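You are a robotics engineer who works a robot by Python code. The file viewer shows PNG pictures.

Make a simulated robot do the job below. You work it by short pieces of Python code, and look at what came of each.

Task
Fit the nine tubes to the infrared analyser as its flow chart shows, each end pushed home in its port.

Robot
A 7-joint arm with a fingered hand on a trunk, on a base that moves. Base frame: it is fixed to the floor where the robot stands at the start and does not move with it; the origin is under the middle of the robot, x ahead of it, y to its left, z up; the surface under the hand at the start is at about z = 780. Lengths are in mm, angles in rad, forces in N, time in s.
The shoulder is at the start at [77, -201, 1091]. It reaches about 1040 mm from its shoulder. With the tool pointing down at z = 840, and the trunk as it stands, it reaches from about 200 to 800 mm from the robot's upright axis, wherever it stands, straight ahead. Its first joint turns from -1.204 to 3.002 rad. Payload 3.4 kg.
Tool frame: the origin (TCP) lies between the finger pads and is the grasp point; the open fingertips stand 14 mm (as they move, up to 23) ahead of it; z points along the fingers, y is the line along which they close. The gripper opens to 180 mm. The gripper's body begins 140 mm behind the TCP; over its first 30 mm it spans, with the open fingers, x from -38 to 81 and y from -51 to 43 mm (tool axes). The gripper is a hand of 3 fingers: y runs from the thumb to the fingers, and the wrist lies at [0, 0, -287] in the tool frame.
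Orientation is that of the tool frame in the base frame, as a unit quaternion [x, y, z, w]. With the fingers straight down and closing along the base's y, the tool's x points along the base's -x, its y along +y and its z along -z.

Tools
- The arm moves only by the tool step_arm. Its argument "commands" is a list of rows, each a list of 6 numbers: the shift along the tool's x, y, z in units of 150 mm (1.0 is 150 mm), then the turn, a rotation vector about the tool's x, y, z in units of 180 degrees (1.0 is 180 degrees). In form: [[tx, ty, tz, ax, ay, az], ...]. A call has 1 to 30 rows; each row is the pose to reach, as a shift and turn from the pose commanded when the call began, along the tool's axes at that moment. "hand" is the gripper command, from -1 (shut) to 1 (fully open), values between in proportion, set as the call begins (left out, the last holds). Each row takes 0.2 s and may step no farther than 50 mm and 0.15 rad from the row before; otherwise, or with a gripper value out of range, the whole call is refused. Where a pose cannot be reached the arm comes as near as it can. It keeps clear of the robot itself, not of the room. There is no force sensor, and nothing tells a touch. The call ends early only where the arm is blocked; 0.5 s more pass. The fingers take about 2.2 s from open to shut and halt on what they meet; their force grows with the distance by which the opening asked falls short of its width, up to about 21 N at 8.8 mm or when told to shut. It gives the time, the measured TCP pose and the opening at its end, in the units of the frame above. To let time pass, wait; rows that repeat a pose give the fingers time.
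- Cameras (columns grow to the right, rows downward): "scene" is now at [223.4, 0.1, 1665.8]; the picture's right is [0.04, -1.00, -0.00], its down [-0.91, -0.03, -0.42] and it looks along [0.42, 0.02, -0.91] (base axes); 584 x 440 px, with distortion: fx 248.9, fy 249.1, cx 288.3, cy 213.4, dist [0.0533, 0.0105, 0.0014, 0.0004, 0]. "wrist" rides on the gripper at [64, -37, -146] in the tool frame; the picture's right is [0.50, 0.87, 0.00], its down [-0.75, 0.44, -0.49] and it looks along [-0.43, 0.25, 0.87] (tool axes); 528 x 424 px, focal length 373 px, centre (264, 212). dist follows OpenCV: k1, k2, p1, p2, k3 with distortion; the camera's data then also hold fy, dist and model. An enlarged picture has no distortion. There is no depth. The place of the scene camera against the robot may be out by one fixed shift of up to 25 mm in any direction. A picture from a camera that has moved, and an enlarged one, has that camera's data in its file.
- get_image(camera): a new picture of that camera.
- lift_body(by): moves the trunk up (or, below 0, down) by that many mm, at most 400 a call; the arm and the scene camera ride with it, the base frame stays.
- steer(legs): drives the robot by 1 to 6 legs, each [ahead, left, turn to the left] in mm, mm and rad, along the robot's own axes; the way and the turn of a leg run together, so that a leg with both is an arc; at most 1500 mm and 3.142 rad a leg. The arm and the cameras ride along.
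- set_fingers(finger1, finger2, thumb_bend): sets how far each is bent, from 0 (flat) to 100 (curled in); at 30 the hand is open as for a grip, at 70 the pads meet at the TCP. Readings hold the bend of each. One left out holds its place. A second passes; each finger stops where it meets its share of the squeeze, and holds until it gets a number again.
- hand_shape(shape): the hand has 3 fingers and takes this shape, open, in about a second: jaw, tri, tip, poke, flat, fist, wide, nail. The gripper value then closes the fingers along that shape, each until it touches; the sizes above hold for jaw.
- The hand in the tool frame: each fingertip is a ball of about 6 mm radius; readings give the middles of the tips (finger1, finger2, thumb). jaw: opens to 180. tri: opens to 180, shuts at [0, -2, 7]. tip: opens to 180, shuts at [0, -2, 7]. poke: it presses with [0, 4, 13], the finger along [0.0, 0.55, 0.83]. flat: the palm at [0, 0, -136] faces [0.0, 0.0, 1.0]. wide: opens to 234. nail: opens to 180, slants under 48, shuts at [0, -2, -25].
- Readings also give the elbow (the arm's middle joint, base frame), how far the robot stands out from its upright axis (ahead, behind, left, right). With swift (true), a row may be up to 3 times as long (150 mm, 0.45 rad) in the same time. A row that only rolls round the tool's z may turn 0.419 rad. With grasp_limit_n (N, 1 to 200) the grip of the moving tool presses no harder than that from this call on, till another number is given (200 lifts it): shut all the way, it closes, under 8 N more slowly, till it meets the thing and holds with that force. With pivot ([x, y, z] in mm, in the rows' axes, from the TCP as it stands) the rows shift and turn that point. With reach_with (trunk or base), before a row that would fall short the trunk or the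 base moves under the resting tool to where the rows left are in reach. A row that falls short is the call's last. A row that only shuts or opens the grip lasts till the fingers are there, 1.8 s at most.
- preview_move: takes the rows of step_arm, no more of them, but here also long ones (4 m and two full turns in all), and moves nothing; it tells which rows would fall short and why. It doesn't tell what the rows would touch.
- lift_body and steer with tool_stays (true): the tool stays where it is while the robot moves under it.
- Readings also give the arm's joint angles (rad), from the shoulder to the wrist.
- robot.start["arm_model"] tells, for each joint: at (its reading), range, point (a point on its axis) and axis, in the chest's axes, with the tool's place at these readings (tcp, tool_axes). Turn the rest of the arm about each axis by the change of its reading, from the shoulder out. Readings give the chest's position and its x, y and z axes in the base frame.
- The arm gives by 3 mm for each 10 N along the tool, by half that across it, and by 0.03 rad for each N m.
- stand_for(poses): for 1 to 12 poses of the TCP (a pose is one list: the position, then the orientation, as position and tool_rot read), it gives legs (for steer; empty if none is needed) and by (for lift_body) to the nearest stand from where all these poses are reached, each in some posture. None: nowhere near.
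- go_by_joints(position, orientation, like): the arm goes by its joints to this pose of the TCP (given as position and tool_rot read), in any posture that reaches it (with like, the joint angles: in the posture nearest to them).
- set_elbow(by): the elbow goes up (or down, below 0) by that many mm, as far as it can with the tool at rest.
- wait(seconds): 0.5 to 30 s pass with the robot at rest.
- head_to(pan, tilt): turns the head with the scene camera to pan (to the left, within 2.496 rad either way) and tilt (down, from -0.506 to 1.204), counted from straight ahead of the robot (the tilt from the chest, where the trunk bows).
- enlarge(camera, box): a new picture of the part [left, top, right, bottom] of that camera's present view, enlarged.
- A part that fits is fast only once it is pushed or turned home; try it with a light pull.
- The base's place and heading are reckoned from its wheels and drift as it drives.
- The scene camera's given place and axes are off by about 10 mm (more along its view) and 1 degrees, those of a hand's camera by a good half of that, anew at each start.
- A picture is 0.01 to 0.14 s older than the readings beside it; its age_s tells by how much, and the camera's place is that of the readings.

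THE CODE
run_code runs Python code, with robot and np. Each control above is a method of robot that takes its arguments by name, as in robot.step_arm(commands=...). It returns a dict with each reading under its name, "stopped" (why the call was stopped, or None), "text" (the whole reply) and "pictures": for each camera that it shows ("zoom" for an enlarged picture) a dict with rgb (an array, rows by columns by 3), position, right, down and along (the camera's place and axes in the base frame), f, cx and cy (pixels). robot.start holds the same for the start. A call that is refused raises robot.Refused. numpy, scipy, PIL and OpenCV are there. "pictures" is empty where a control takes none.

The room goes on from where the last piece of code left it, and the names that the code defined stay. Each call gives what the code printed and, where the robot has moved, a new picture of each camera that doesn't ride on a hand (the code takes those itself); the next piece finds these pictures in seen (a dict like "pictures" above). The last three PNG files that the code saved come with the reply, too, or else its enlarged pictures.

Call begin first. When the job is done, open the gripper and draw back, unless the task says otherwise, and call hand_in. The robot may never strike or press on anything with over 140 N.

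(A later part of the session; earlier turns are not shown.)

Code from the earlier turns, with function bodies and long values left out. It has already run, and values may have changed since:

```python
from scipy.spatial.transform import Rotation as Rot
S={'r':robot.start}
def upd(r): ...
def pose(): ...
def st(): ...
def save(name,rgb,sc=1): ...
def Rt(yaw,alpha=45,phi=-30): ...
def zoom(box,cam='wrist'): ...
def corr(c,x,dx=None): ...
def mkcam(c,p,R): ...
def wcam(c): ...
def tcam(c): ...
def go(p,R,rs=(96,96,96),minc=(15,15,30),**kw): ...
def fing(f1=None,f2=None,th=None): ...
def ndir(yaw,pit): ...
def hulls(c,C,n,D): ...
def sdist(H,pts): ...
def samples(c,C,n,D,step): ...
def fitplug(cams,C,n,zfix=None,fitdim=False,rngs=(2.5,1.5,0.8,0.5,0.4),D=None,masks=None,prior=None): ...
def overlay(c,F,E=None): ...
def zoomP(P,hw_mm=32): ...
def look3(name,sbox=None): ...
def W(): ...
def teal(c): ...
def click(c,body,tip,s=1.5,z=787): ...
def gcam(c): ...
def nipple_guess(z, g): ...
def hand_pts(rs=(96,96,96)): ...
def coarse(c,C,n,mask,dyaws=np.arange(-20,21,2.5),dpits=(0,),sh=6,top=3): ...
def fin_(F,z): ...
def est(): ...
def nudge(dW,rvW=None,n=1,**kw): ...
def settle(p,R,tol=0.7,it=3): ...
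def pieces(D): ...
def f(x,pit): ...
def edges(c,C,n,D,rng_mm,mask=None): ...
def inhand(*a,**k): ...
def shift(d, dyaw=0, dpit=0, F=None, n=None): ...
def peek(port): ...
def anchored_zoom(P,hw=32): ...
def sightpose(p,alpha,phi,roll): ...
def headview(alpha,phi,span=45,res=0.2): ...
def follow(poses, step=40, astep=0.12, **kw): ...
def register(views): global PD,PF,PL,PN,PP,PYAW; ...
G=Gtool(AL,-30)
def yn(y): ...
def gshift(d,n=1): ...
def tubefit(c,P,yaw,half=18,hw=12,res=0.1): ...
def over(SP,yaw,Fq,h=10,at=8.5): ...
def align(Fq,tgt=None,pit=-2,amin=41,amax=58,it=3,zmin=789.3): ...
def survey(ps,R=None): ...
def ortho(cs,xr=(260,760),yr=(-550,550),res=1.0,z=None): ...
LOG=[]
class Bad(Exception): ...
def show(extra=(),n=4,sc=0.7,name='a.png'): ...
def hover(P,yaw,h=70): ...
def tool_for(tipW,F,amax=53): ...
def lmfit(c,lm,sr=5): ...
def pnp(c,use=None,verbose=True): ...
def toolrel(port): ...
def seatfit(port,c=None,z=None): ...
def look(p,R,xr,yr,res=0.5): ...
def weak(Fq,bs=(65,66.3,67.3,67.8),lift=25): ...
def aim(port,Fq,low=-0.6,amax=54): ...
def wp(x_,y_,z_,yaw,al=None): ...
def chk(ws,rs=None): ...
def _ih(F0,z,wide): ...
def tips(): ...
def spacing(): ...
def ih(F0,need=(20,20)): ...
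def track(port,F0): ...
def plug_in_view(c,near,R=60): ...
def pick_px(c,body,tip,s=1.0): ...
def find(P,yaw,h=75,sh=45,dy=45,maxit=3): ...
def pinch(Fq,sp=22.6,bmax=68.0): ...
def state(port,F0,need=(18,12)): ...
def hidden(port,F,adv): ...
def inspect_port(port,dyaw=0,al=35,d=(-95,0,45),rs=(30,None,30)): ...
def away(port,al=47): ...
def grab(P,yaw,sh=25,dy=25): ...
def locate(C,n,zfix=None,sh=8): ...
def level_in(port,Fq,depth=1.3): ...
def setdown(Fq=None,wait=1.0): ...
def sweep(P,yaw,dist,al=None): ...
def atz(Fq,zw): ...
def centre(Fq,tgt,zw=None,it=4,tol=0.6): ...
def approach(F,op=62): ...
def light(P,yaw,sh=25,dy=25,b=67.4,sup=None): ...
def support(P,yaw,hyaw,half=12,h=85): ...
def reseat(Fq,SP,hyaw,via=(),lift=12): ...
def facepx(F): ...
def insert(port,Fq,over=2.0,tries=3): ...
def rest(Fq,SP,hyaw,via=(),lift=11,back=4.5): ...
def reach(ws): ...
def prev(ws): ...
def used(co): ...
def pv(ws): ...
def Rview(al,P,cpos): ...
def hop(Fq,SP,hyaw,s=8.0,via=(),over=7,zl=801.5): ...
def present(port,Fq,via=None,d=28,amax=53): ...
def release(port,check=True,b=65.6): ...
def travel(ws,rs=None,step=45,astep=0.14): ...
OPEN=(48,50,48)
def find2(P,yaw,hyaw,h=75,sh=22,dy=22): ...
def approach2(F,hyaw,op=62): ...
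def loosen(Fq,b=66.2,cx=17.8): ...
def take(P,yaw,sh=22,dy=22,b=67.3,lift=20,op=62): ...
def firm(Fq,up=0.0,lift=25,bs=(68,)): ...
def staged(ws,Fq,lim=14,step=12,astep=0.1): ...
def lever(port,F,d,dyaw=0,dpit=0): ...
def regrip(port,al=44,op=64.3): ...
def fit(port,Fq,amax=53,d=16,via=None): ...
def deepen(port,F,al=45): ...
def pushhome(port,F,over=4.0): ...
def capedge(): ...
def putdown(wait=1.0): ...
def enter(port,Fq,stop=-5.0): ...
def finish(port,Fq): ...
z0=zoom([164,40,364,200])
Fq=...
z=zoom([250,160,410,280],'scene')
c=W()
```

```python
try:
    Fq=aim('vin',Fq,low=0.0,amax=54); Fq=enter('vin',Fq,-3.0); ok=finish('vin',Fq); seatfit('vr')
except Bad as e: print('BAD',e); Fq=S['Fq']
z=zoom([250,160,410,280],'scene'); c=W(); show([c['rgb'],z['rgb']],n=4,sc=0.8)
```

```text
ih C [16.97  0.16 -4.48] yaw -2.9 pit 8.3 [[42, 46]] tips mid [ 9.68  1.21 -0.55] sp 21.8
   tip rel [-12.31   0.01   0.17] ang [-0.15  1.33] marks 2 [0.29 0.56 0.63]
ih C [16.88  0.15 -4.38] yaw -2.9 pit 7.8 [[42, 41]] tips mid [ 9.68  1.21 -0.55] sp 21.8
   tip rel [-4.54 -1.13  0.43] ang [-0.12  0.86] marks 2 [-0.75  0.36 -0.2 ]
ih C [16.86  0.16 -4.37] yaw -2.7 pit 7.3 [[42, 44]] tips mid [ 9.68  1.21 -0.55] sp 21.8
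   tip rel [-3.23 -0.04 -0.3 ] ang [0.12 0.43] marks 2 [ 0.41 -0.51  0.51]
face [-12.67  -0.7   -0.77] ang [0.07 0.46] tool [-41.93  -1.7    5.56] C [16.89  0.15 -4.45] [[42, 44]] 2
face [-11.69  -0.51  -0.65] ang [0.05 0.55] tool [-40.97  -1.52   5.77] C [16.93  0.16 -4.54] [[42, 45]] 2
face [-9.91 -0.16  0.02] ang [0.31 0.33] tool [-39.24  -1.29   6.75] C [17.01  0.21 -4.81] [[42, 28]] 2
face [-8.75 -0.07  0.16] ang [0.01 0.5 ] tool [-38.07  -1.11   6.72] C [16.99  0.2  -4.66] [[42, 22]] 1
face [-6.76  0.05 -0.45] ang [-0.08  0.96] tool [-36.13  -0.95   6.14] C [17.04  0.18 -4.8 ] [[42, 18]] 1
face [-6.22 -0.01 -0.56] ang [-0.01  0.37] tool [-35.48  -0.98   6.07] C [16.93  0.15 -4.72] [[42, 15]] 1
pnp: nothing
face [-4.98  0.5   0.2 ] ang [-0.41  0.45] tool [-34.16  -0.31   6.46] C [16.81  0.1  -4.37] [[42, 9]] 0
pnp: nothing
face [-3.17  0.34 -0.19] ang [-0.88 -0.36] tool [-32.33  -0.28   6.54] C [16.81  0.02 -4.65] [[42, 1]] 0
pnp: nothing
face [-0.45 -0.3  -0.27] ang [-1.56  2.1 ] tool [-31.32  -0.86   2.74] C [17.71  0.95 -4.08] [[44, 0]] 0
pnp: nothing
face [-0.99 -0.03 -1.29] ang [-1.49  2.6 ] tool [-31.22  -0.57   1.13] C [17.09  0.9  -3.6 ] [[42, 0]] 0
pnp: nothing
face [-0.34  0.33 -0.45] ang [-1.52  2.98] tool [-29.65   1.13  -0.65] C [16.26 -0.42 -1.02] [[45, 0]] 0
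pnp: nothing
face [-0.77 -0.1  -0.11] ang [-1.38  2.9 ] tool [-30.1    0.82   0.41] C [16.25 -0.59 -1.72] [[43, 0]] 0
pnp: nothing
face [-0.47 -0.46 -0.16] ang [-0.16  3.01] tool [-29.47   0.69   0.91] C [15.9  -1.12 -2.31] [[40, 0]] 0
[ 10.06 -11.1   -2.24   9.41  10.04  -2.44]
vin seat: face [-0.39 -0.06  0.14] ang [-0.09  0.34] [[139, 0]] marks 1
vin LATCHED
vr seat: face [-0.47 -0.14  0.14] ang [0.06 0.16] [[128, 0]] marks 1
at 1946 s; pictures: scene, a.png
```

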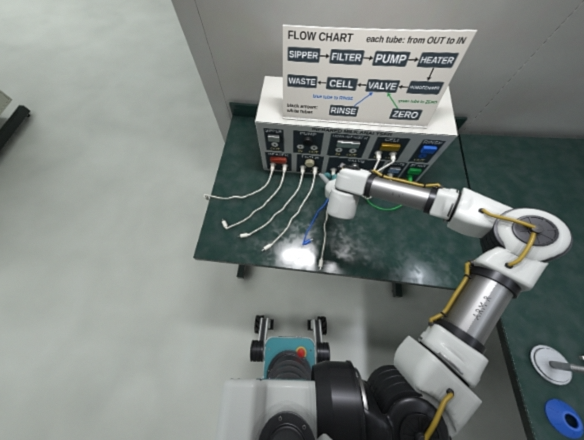

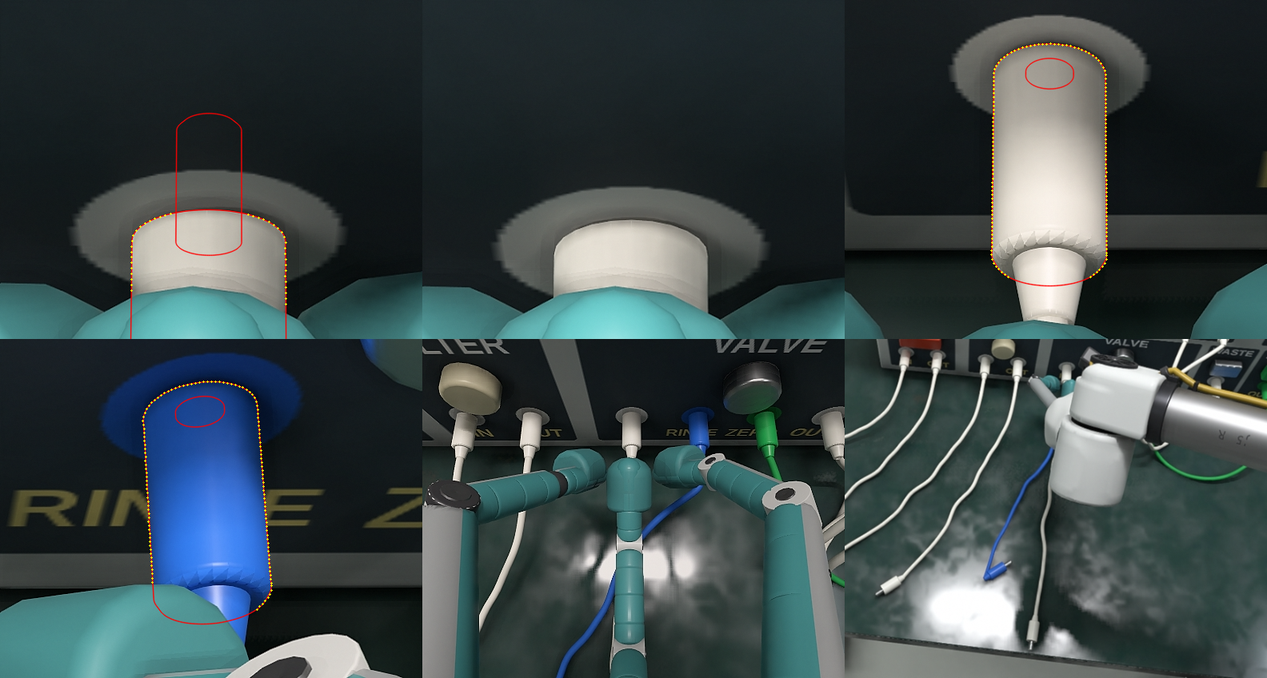

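```python
away('vin'); vs=survey([(460,60,1030),(470,250,1030),(490,440,1030)])
save('a.png',ortho(vs,(290,730),(-150,600),0.6)); print(S['r']['chest position']); st()
```

```text
[-1.8, 199.2, 1130.4]
t 1954.7 pos [491.2, 440.2, 1030.4] q [0.933, -0.248, 0.25, -0.066] w 66.9 J [2.293, -0.145, -1.726, 1.374, -1.487, 1.426, 0.461] elbow [329.9, 85.0, 1328.9]
at 1955 s; pictures: scene, a.png
```

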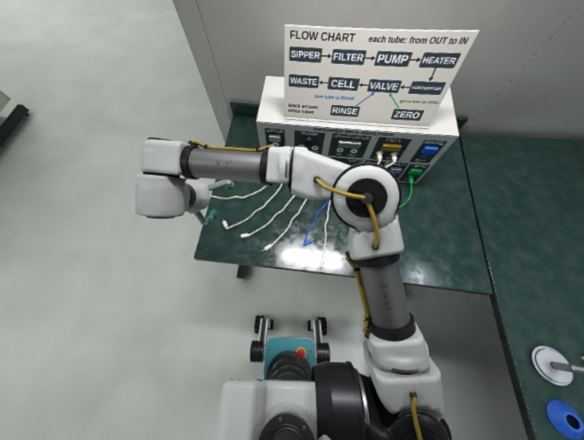

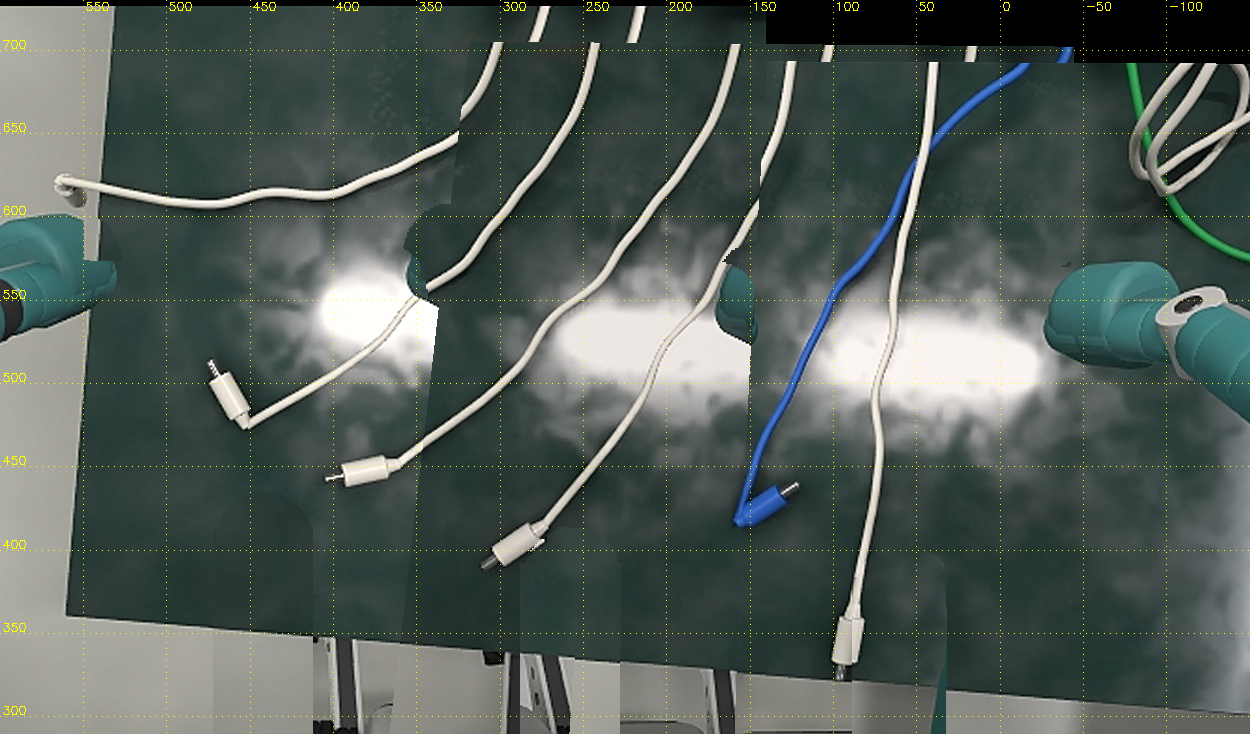

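```python
def pv(ws,verbose=True):
    p0,R0=pose(); rows=[]; last=np.zeros(3)
    for p,R in ws:
        rv=Rot.from_matrix(R0.T@R).as_rotvec(); a=np.linalg.norm(rv)
        if a>1e-6:
            alt=rv*(1-2*np.pi/a)
            if np.linalg.norm(alt-last)<np.linalg.norm(rv-last): rv=alt
        last=rv; rows.append([float(x) for x in np.r_[R0.T@(p-p0)/150,rv/np.pi]])
    r=robot.preview_move(commands=rows)
    if verbose: print(r['text'].split('\n')[0][:260])
    return r
go([470,100,1000],Rt(0,55),OPEN)
for sg,hy in((-1,-187),(-1,-170),(1,173),(1,158)):
    ws=[wp(440,100,960,sg*60,50),wp(400,95,930,sg*120,47),hover([346,91],hy,85),wp(363,89,790,hy)]
    print(hy,end=' '); pv(ws)
```

```text
-187 every row is in reach
-170 every row is in reach
173 would fall short: row 3, 4 (row 3: joint 6, 7 at its end (1 is at the shoulder); short by 8.0 mm and 0.105 rad; another posture of the arm reaches the last pose; with reach_with the robot looks for a place from which the rows are in reach)
158 every row is in reach
at 1957 s; pictures: scene
```

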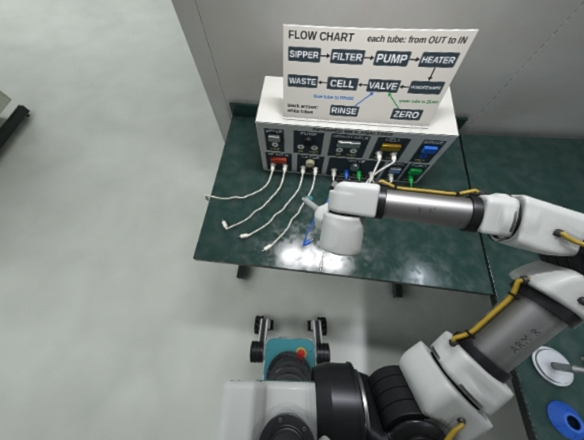

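```python
LOG.clear()
try:
    travel([wp(440,100,960,-60,50),wp(400,95,930,-120,47),hover([346,91],-187,85)],OPEN); st()
    Fq=take([346,91],-187,lift=12); S['Fq']=Fq
    Fq=staged([wp(378,72,830,-170),wp(398,38,875,-140),wp(437,3,910,-100),wp(492,-22,940,-55),wp(570,-18,960,-15)],Fq,lim=9)
except (Bad,RuntimeError,AssertionError) as e: print('BAD',e); Fq=S['Fq']
z=zoom([270,140,430,260],'scene'); c=W(); show([c['rgb'],z['rgb']],n=1,sc=0.9); st()
```

```text
chk [94.86 44.78 84.69 -0.    0.13]
every row is in reach
t 1964.2 pos [367.6, 86.4, 869.2] q [0.297, 0.881, -0.073, -0.361] w 66.9 J [2.04, 0.545, -2.346, 1.524, -0.642, 1.553, 2.822] elbow [342.2, -173.7, 1227.4]
plug [347.69  92.48 785.26] yaw 169.5 pit 0.2 [[125, 39]]
ih C [16.33  0.1  -5.07] yaw 0.2 pit 0.2 [[34, 40]] tips mid [13.5   0.15  2.75] sp 41.9
ih C [17.01 -0.01 -5.01] yaw 0.2 pit 0.3 [[37, 42]] tips mid [13.5   0.15  2.75] sp 41.9
  centred [16.89 -0.02 -4.71]
  tcp [364.62  88.59 790.08]
ih C [16.54 -0.11 -4.49] yaw 0.2 pit 0.1 [[36, 42]] tips mid [ 9.28  0.3  -0.3 ] sp 21.7
ih C [16.18 -0.09 -5.14] yaw -0.5 pit 2.2 [[33, 43]] tips mid [ 8.96 -0.03 -0.74] sp 22.4
ih C [16.28 -0.11 -4.16] yaw -0.5 pit 8.6 [[36, 46]] tips mid [ 8.96 -0.03 -0.74] sp 22.4
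ih C [16.41 -0.13 -4.2 ] yaw -0.9 pit 11.0 [[36, 40]] tips mid [ 8.96 -0.03 -0.74] sp 22.4
BAD creep
t 1976.3 pos [398.4, 37.5, 874.6] q [-0.079, 0.927, -0.21, -0.301] w 8.0 J [2.054, 0.339, -2.288, 1.454, -0.991, 1.799, 2.26] elbow [366.7, -103.4, 1241.5]
at 1976 s; pictures: scene, a.png
```

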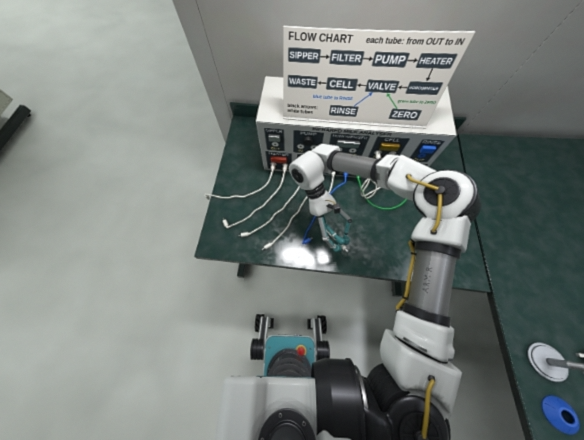

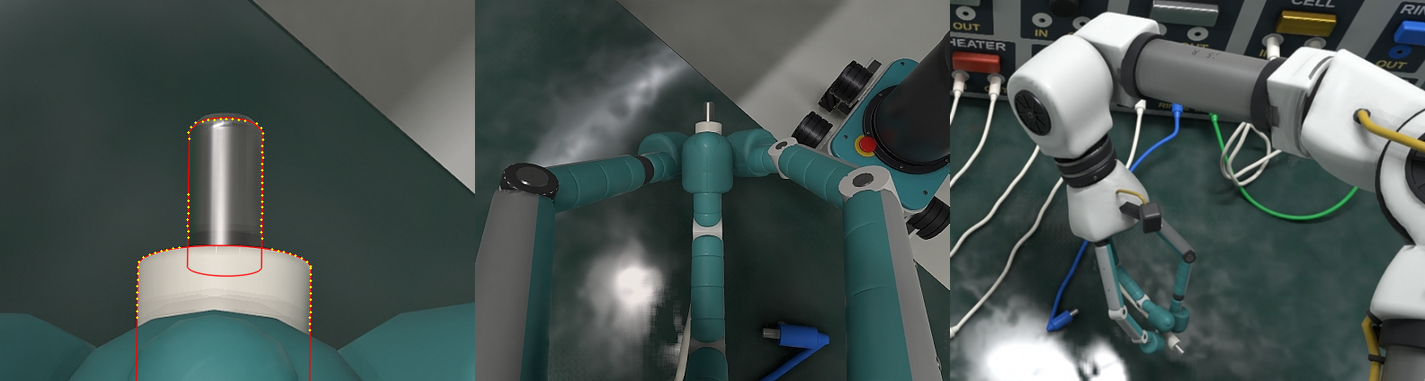

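```python
try:
    follow([wp(392,30,830,-140,50),wp(388,20,797,-140,50)],step=12,astep=0.08); Fq=ih(Fq,need=(15,8)); follow([wp(388,20,795,-140,47)]); putdown(2)
    pe,Re=est(); Fq=take((pe+Re@G@np.array([17,0,0]))[:2],-145,b=67.85,lift=12); S['Fq']=Fq; print(tips())
    upd(robot.wait(seconds=2)); Fq=ih(Fq,need=(15,8))
except (Bad,RuntimeError,AssertionError) as e: print('BAD',e); Fq=S['Fq']
c=W(); show([c['rgb']],n=4,sc=0.8)
```

```text
ih C [16.24 -0.12 -4.71] yaw -1.1 pit 5.7 [[34, 27]] tips mid [ 8.96 -0.03 -0.74] sp 22.4
re-aim [352.95  14.36 785.35] -157.0
plug [353.34  12.93 784.73] yaw -157.2 pit -0.6 [[124, 41]]
ih C [17.86  0.07 -6.33] yaw 0.5 pit 0.6 [[38, 38]] tips mid [14.07  0.73  3.14] sp 41.6
ih C [16.77  0.28 -5.05] yaw 0.5 pit 0.5 [[37, 35]] tips mid [14.07  0.73  3.14] sp 41.6
  centred [16.55  0.27 -4.46]
  tcp [367.7   19.75 789.91]
ih C [16.26 -0.33 -5.28] yaw -0.3 pit 0.6 [[34, 36]] tips mid [ 9.51  0.1  -0.63] sp 23.2
ih C [16.17 -0.41 -5.68] yaw 0.2 pit 3.2 [[33, 39]] tips mid [ 9.51  0.1  -0.63] sp 23.2
[[  9.12 -11.46  -1.2 ]
 [  9.9   11.66  -0.07]]
ih C [16.15 -0.4  -5.63] yaw 0.2 pit 3.2 [[33, 39]] tips mid [ 9.51  0.1  -0.63] sp 23.2
at 1999 s; pictures: scene, a.png
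```

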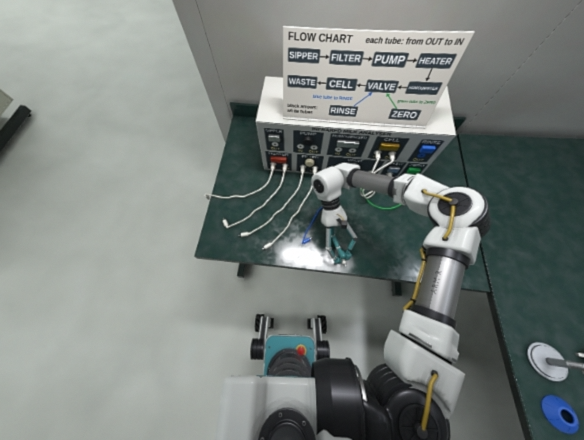

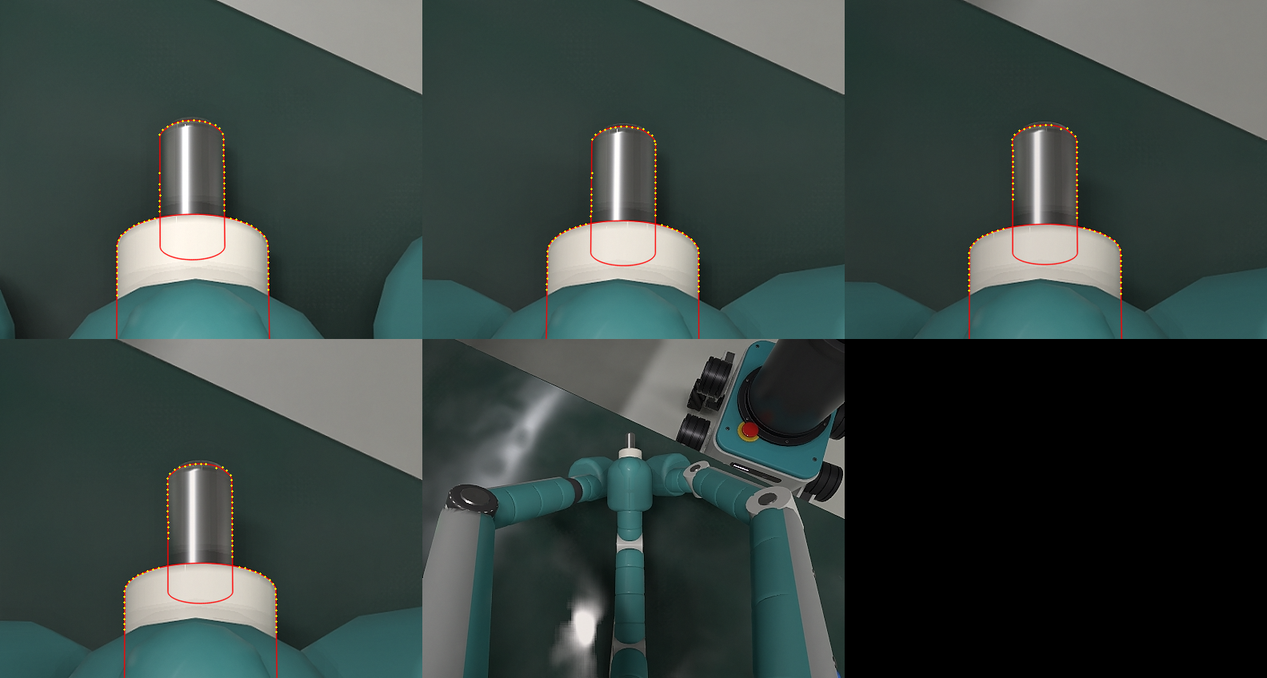

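```python
putdown(1.5); ims=[]
for f2 in(81.6,83,85):
    fing(60,f2,60)
    for b in(66,67,67.3,67.8,68,68.5,69):
        fing(63,None,63); fing(b,None,b); t=np.array(S['r']['fingertips'])@G
        print(f2,b,'sp %.1f'%spacing(),t.round(1).ravel(),S['r']['bend'])
    ims.append(zoom([200,100,330,205])['rgb'])
fing(55,None,55); fing(48,50,48); show(ims,n=0,sc=0.8)
```

```text
81.6 66 sp 26.1 [ 10.4 -13.   -0.    5.8   0.4  27.8   9.8  13.   -0.2] [66.0, 81.0, 66.0]
81.6 67 sp 22.5 [  9.3 -10.9  -1.    5.8   0.4  27.8   8.9  11.6  -0.6] [67.0, 81.0, 67.0]
81.6 67.3 sp 23.0 [  9.4 -11.8  -0.8   5.8   0.4  27.8   9.8  11.3  -1. ] [67.0, 81.0, 67.0]
81.6 67.8 sp 23.3 [  8.6 -11.7  -0.5   5.8   0.4  27.8   9.   11.5  -1.1] [67.0, 81.0, 67.0]
81.6 68 sp 18.5 [ 8.2 -9.  -1.   5.8  0.4 27.8  8.3  9.6 -0.6] [68.0, 81.0, 68.0]
81.6 68.5 sp 18.8 [ 8.6 -9.7 -1.7  5.8  0.4 27.8  8.   9.1 -2.2] [68.0, 81.0, 68.0]
81.6 69 sp 14.7 [ 7.8 -7.  -3.7  5.8  0.4 27.8  9.   7.6 -3.1] [69.0, 81.0, 69.0]
83 66 sp 26.9 [ 11.  -13.9   0.7   4.5  -0.4  34.1  10.   13.   -0.2] [66.0, 83.0, 66.0]
83 67 sp 22.2 [ 10.1 -11.1  -0.3   4.5  -0.4  34.1   9.5  11.1  -0.2] [67.0, 83.0, 67.0]
83 67.3 sp 22.6 [  9.7 -11.1   0.4   4.5  -0.4  34.1   9.5  11.5  -1.5] [67.0, 83.0, 67.0]
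83 67.8 sp 22.1 [ 10.5 -10.8   0.1   4.5  -0.4  34.1   9.6  11.2  -0.1] [67.0, 83.0, 67.0]
83 68 sp 18.9 [ 8.7 -9.6 -1.   4.5 -0.4 34.1  9.8  9.2 -2.6] [68.0, 83.0, 69.0]
83 68.5 sp 18.6 [ 7.7 -9.4 -1.8  4.5 -0.4 34.1  9.   9.2 -2.2] [68.0, 83.0, 69.0]
83 69 sp 15.6 [ 9.4 -7.6 -1.8  4.5 -0.4 34.1  8.6  8.  -2.3] [69.0, 83.0, 69.0]
85 66 sp 26.4 [ 10.2 -13.9  -0.3   3.2  -0.7  39.9  10.5  12.5   0.2] [66.0, 85.0, 66.0]
85 67 sp 22.8 [  9.3 -11.7  -0.9   3.2  -0.7  39.9   9.3  11.2  -0.9] [67.0, 85.0, 67.0]
85 67.3 sp 22.1 [  9.6 -10.5  -1.2   3.2  -0.7  39.9   9.3  11.6  -1.2] [67.0, 85.0, 67.0]
85 67.8 sp 22.4 [  8.9 -11.4  -0.6   3.2  -0.7  39.9   9.5  11.   -0.4] [67.0, 85.0, 67.0]
85 68 sp 18.5 [ 9.5 -9.3 -2.2  3.2 -0.7 39.9  8.8  9.2 -1.1] [68.0, 85.0, 68.0]
85 68.5 sp 18.3 [ 9.5 -9.2 -2.4  3.2 -0.7 39.9  8.8  9.  -1.3] [68.0, 85.0, 68.0]
85 69 sp 13.7 [ 8.4 -6.2 -3.1  3.2 -0.7 39.9  7.8  7.5 -2.4] [69.0, 85.0, 69.0]
at 2051 s; pictures: scene, a.png
```

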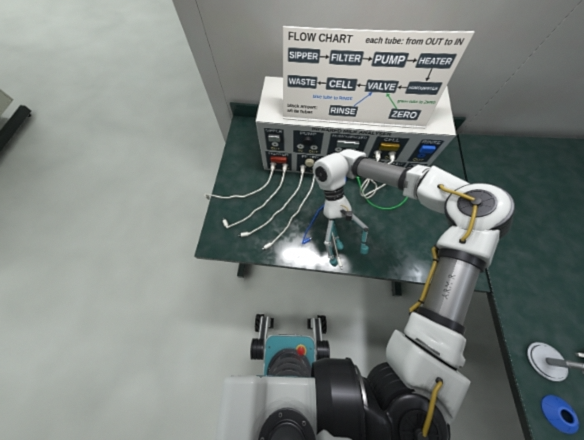

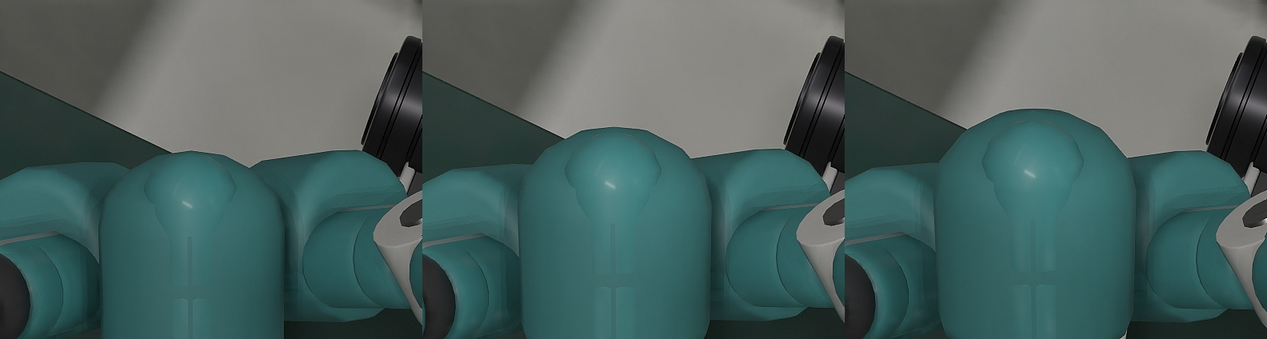

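```python
import inspect
r=robot.get_image(camera='scene'); sc=r['pictures']['scene']
z=robot.enlarge(camera='scene',box=[130,90,400,290])['pictures']['zoom']
save('a.png',z['rgb'],2.0)
c=W(); save('b.png',c['rgb'],1.5)
print(S['r']['text'][:1500])
```

```text
t: 2050.8
position: [369.2, 18.4, 870.8]
tool_rot: [0.061, 0.929, -0.158, -0.328]
grip_width: 81.6
shape: fingers
bend: [48.0, 59.0, 48.0]
fingertips: [[47.6, 28.4, 8.0], [-28.0, 17.1, 5.8], [0.1, -55.3, 6.6]]
joint angles: [2.019, 0.518, -2.253, 1.522, -0.935, 1.77, 2.487]
elbow: [347.1, -166.7, 1225.3]
trunk travel left (down, up): [-245.0, 298.0]
robot x, y, heading: [-48.3, 202.2, 0.01]
stands out: [699.0, 284.0, 267.0, 461.0]
chest position: [-5.9, 195.8, 1137.8]
chest axes: [[0.9908, 0.0065, -0.135], [-0.0061, 1.0, 0.0036], [0.135, -0.0028, 0.9908]]
head pan, tilt: [0.037, 1.134]
at 2051 s; pictures: a.png, b.png
```

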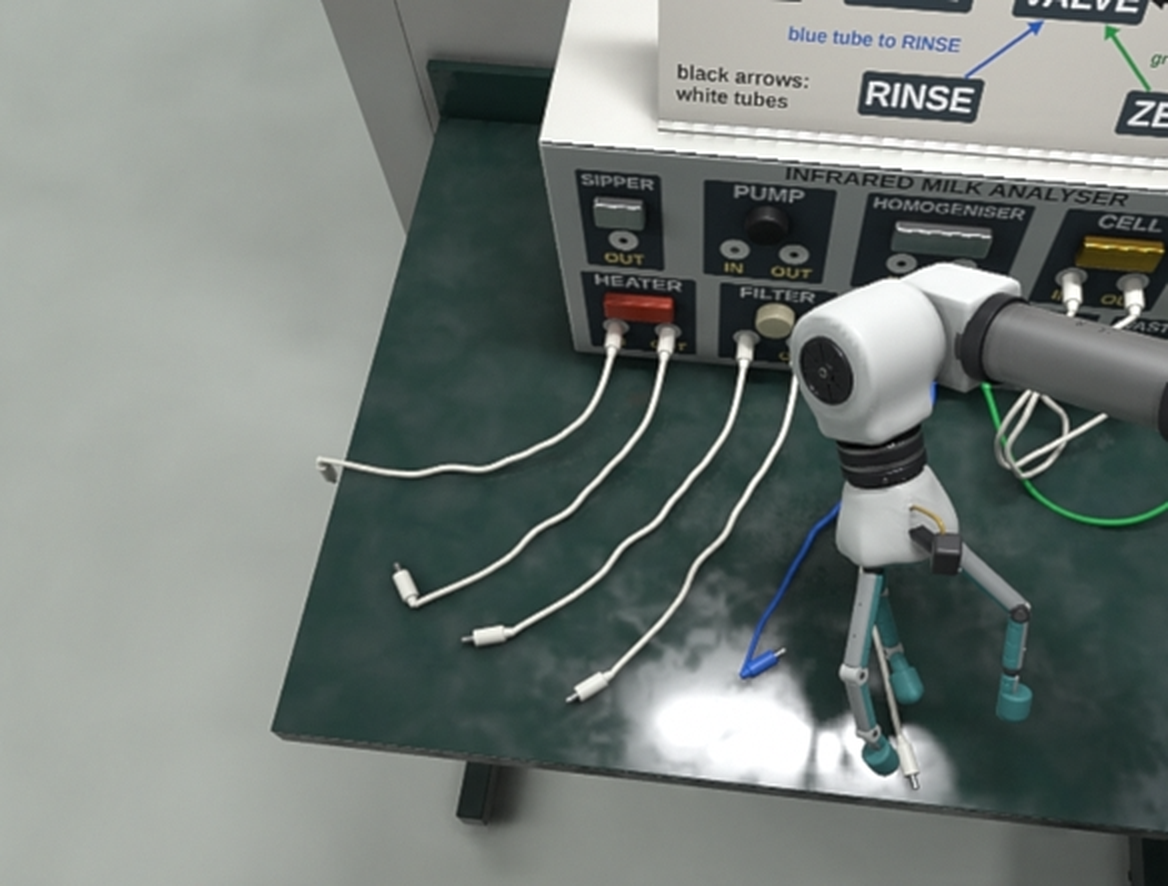

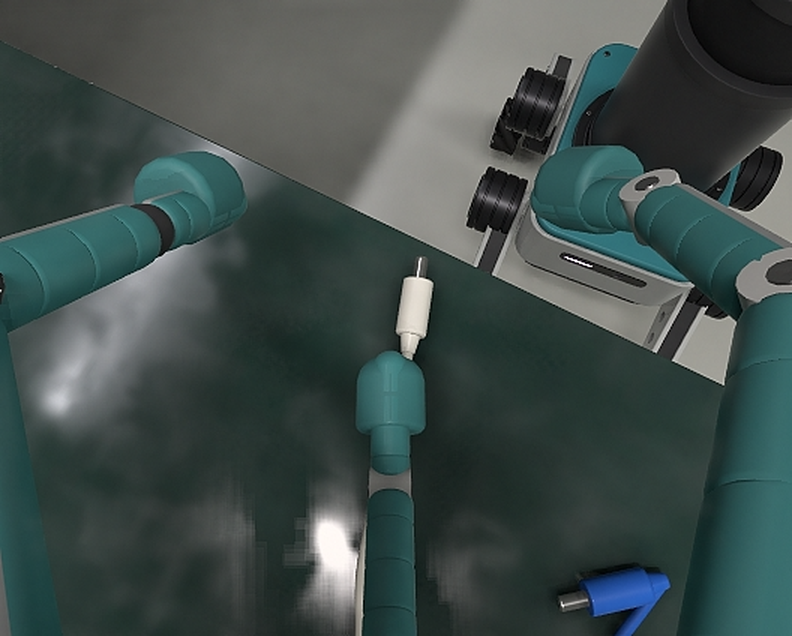

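```python
LOG.clear()
try:
    F=find((352,13),-160,sh=22,dy=22); Fq=approach(F,62); print('  tcp',est()[0])
    for b_ in(66,67): fing(b_,None,b_)
    Fq=ih(dict(C=Fq['C']-[0.7,0,0],n=Fq['n']),need=(15,8)); print(tips())
    fing(68,None,68)
    Fq=ih(Fq,need=(15,8)); print(tips()); S['Fq']=Fq
except Bad as e: print('BAD',e)
show(n=6)
```

```text
plug [347.98  22.79 784.44] yaw -166.2 pit -0.2 [[125, 38]]
ih C [17.44 -0.35 -6.24] yaw -0.1 pit 0.7 [[41, 32]] tips mid [13.62  1.02  3.61] sp 41.7
ih C [17.34 -0.35 -4.84] yaw -0.1 pit 0.5 [[43, 31]] tips mid [13.62  1.02  3.61] sp 41.7
ih C [16.74  0.6  -4.62] yaw -0.2 pit 0.8 [[41, 34]] tips mid [13.62  1.02  3.61] sp 41.7
ih C [17.44  0.9  -4.55] yaw -0.2 pit 0.8 [[44, 31]] tips mid [13.62  1.02  3.61] sp 41.7
  centred [17.16  0.88 -3.83]
  tcp [364.59  28.09 789.25]
ih C [16.77 -0.14 -3.94] yaw 0.7 pit 0.2 [[43, 33]] tips mid [ 8.88  0.16 -1.43] sp 22.8
[[  8.5  -11.25  -1.37]
 [  9.26  11.57  -1.49]]
ih C [16.78 -0.97 -4.74] yaw 0.0 pit 0.3 [[41, 31]] tips mid [10.38 -0.35 -1.6 ] sp 22.7
[[ 11.03 -11.65  -1.88]
 [  9.73  10.96  -1.32]]
at 2060 s; pictures: scene, a.png
```

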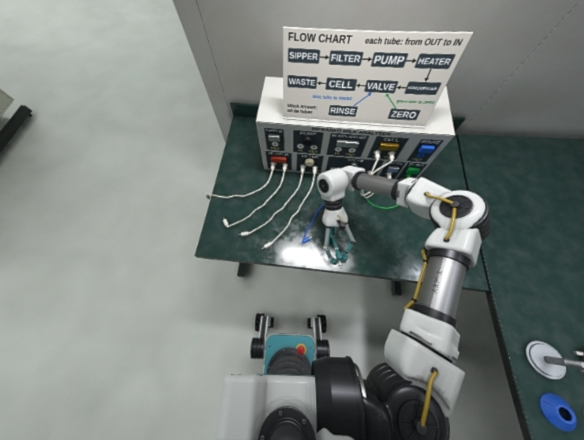

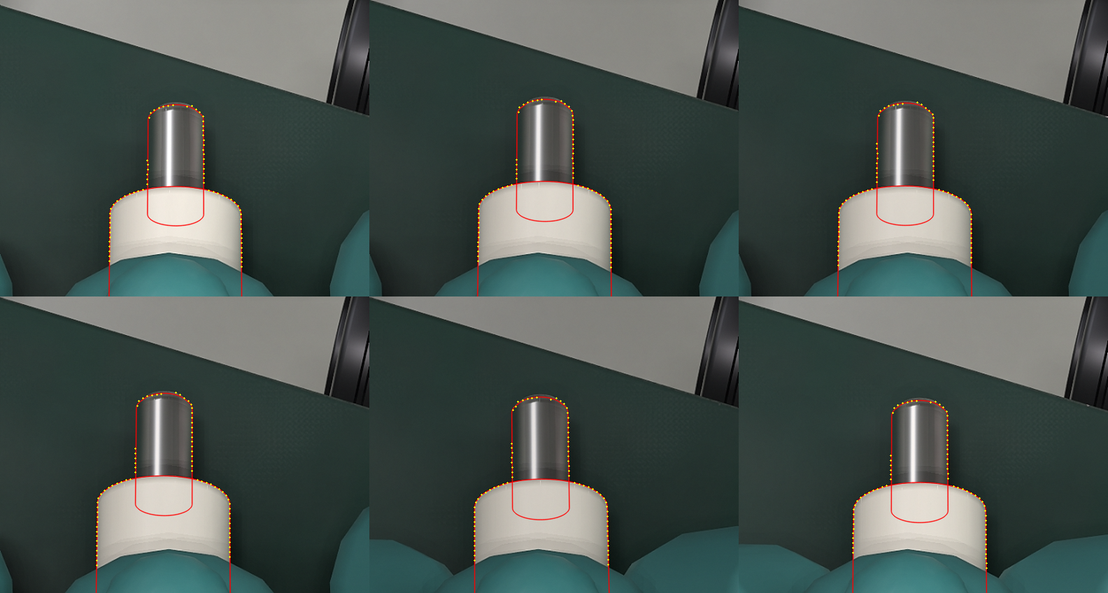

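```python
try:
    nudge([0,0,8],n=2); Fq=ih(Fq,need=(15,8)); print(tips().ravel())
    nudge([0,0,14],n=3); Fq=ih(Fq,need=(15,8)); print(tips().ravel())
    upd(robot.wait(seconds=2)); Fq=ih(Fq,need=(15,8)); print(tips().ravel()); S['Fq']=Fq
except Bad as e: print('BAD',e)
show(n=3)
```

```text
ih C [16.68 -0.98 -5.79] yaw 0.2 pit 1.7 [[40, 26]] tips mid [ 8.99 -1.27 -2.76] sp 21.2
[  8.57 -11.86  -2.81   9.41   9.33  -2.71]
ih C [16.68 -0.98 -5.77] yaw 0.2 pit 2.0 [[40, 31]] tips mid [ 8.99 -1.27 -2.76] sp 21.2
[  8.57 -11.86  -2.81   9.41   9.33  -2.71]
ih C [16.68 -0.98 -5.77] yaw 0.2 pit 2.0 [[40, 32]] tips mid [ 8.99 -1.27 -2.76] sp 21.2
[  8.57 -11.86  -2.81   9.41   9.33  -2.71]
at 2064 s; pictures: scene, a.png
```

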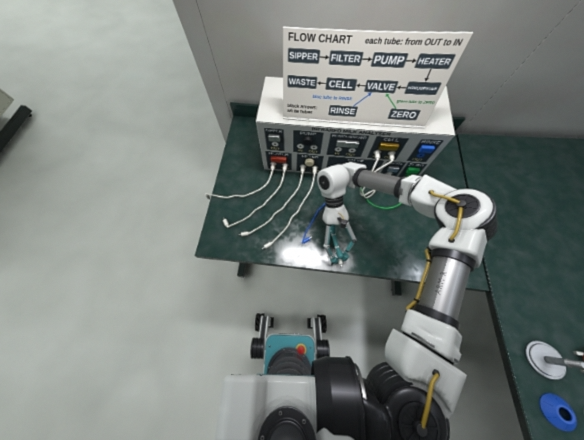

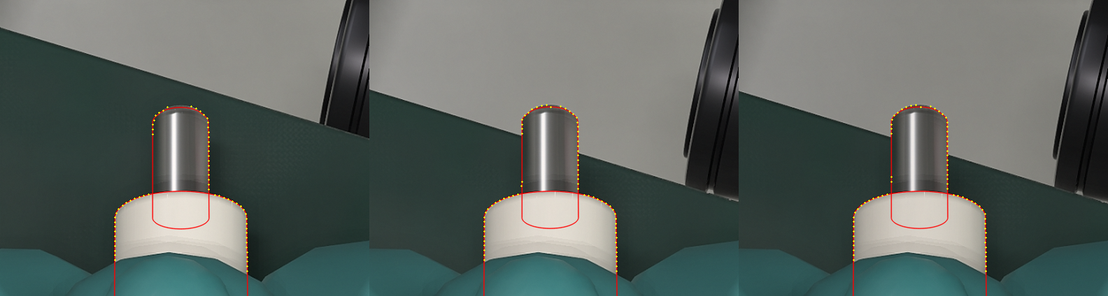

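```python
ws=[wp(395,0,815,-135),wp(440,-40,835,-100),wp(495,-55,870,-62),wp(545,-38,915,-30),wp(590,-10,955,-8)]
try:
    r=pv(chk(ws))
    if 'every row' not in r['text']: raise Bad('reach')
    Fq=staged(ws,Fq,lim=10,step=15,astep=0.13); print(tips().ravel())
except Bad as e: print('BAD',e)
show(n=6)
```

```text
chk [99.92 25.71 94.52 -0.    0.19]
every row is in reach
ih C [16.76 -0.98 -5.79] yaw 0.4 pit 2.5 [[39, 27]] tips mid [ 8.99 -1.27 -2.76] sp 21.2
ih C [16.86 -1.   -5.99] yaw 0.2 pit 3.3 [[40, 44]] tips mid [ 8.99 -1.27 -2.76] sp 21.2
ih C [16.92 -1.05 -5.95] yaw -0.0 pit 4.4 [[39, 40]] tips mid [ 8.99 -1.27 -2.76] sp 21.2
ih C [16.95 -1.08 -5.86] yaw -0.2 pit 6.1 [[37, 38]] tips mid [ 8.99 -1.27 -2.76] sp 21.2
ih C [16.93 -1.04 -5.75] yaw -0.2 pit 7.3 [[39, 47]] tips mid [ 8.99 -1.27 -2.76] sp 21.2
[  8.57 -11.86  -2.81   9.41   9.33  -2.71]
at 2072 s; pictures: scene, a.png
```

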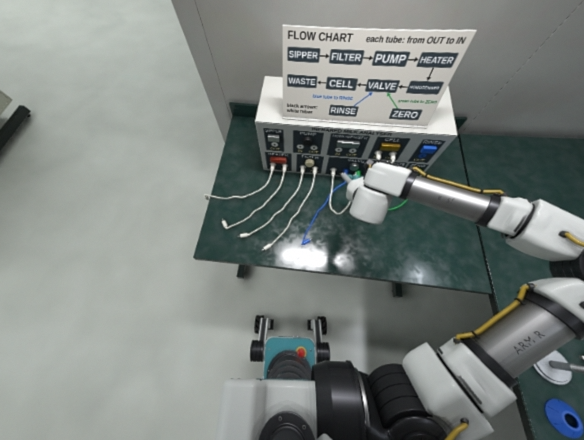

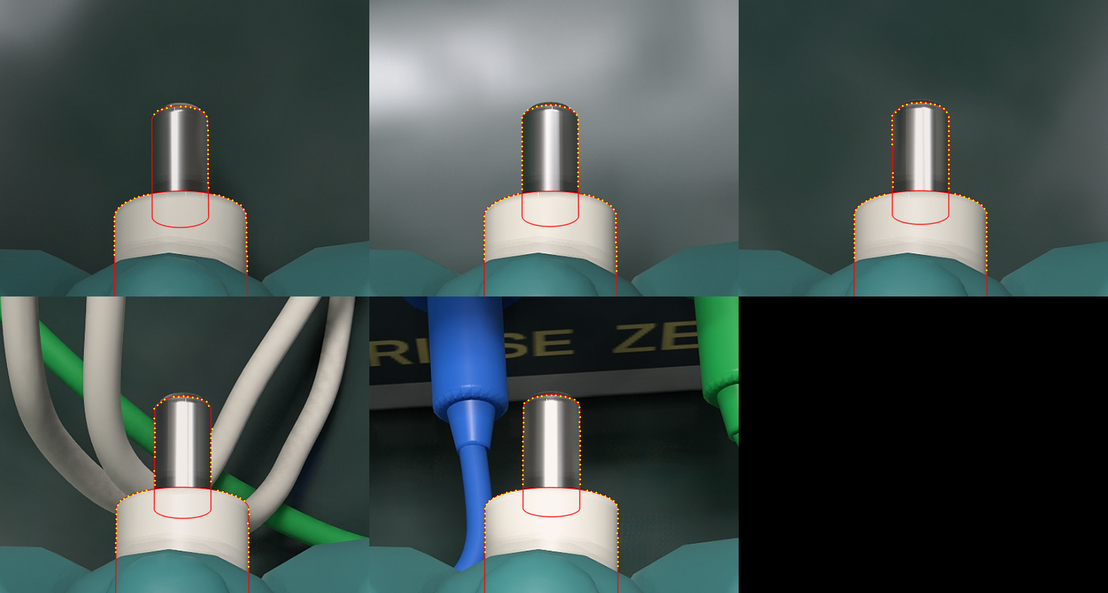

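```python
try:
    Fq=fit('hout',Fq); S['Fq']=Fq
except Bad as e: print('BAD',e)
show(n=9)
```

```text
[ 59.77 169.91 210.14   0.     0.56]
ih C [16.87 -1.03 -5.82] yaw 0.4 pit 6.6 [[39, 47]] tips mid [ 8.99 -1.27 -2.76] sp 21.2
   tip rel [-16.43   2.15  -1.03] ang [0.68 0.53] marks 5 [0.94 0.9  1.34]
ih C [16.93 -1.02 -5.85] yaw 0.4 pit 8.0 [[39, 35]] tips mid [ 8.99 -1.27 -2.76] sp 21.2
   tip rel [-11.58   0.12   0.95] ang [0.25 1.49] marks 4 [0.73 0.61 0.34]
ih C [16.95 -0.94 -6.19] yaw 0.8 pit 12.2 [[39, 46]] tips mid [ 9.37 -0.98 -2.41] sp 20.6
   tip rel [-4.75  0.75  1.9 ] ang [0.61 5.61] marks 3 [ 0.53 -0.64  0.1 ]
ih C [20.06 -0.63 -8.06] yaw 0.7 pit 25.4 [[40, 47]] tips mid [ 8.89 -1.57 -1.89] sp 19.5
pnp: nothing
   tip rel [-3.67  1.07  4.21] ang [ 0.36 18.79] marks 0 [0. 0. 0.]
ih C [ 18.64  -0.57 -10.73] yaw 1.6 pit 32.7 [[38, 42]] tips mid [ 8.27 -1.56 -2.41] sp 19.5
   tip rel [-4.43  0.2   2.01] ang [ 1.27 26.15] marks 3 [ 1.21 -0.4   0.49]
ih C [18.66 -5.86 -8.41] yaw 13.2 pit 32.2 [[13, 22]] tips mid [ 8.47  0.42 -1.2 ] sp 18.0
BAD poor fit
at 2084 s; pictures: scene, a.png
```

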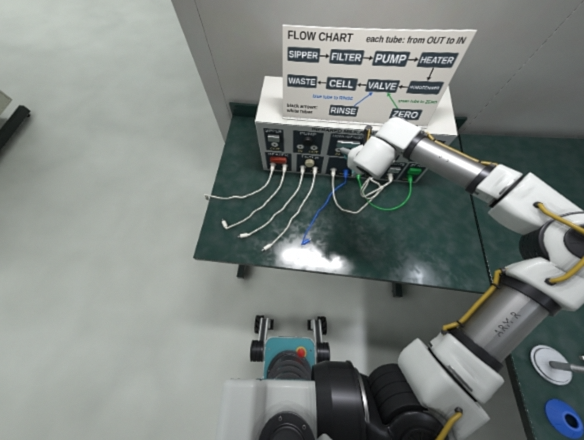

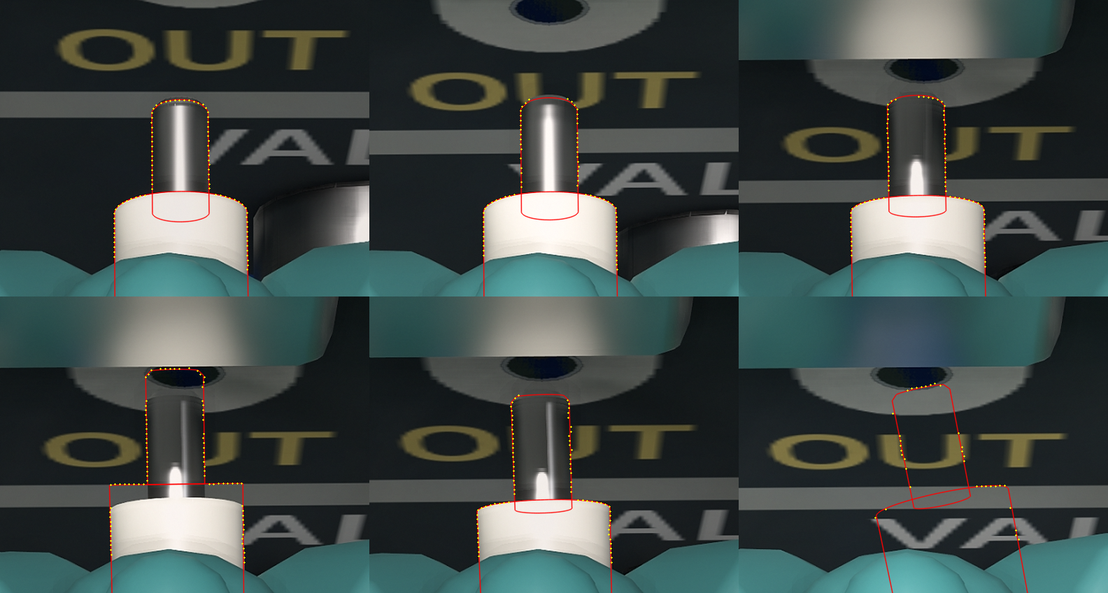

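```python
shift([-40,0,10],n=3); away('hout'); upd(robot.wait(seconds=3))
vs=survey([(500,-60,930),(500,90,930)])
save('a.png',ortho(vs,xr=(330,760),yr=(-300,300),res=0.5)); save('b.png',np.hstack([v['rgb'] for v in vs]),1.2)
```

```text
at 2096 s; pictures: scene, a.png, b.png
```

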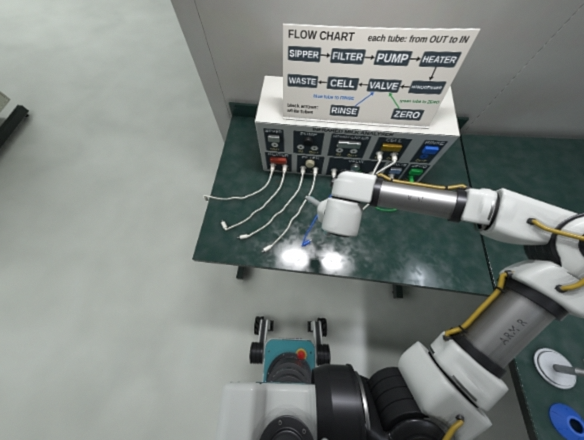

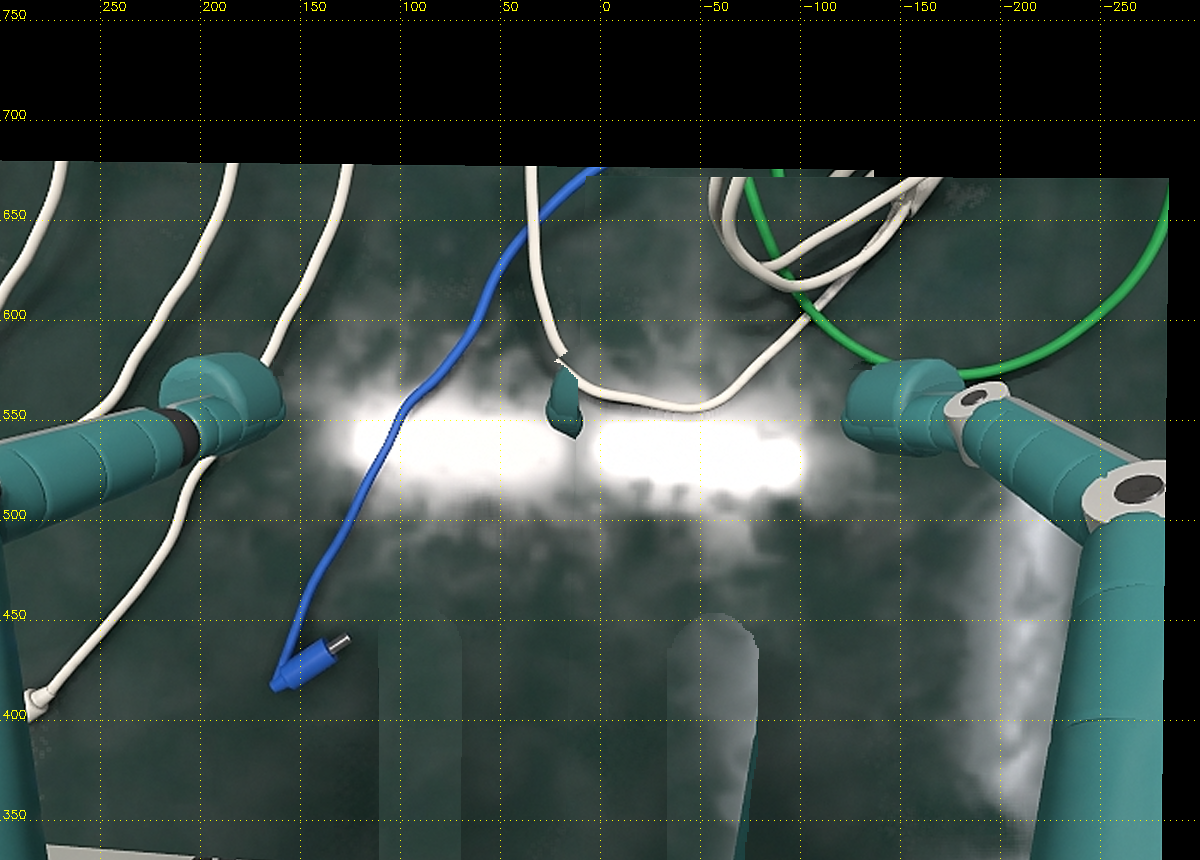

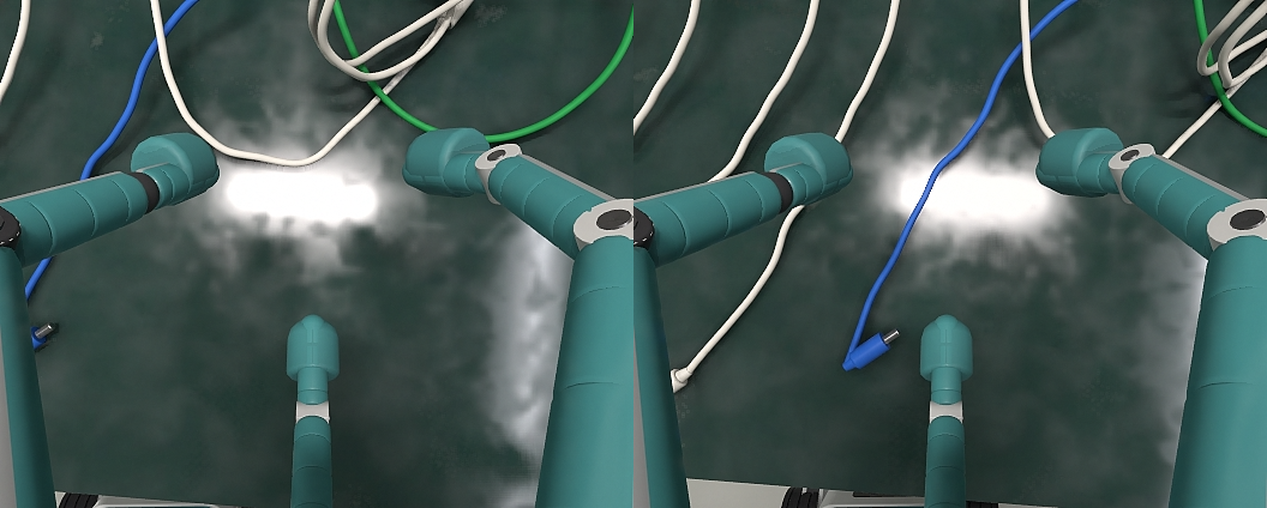

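```python
go((520,-130,900),Rt(-15,50),(48,50,48)); c=W(); z1=wcam(zoomP(np.array([640,-135,790.]),70))
go((540,-215,890),Rt(20,45),(48,50,48)); c2=W(); z2=wcam(zoomP(np.array([650,-145,790.]),70))
save('a.png',np.hstack([c['rgb'],z1['rgb']]),1.3); save('b.png',np.hstack([c2['rgb'],z2['rgb']]),1.3)
```

```text
at 2100 s; pictures: scene, a.png, b.png
```

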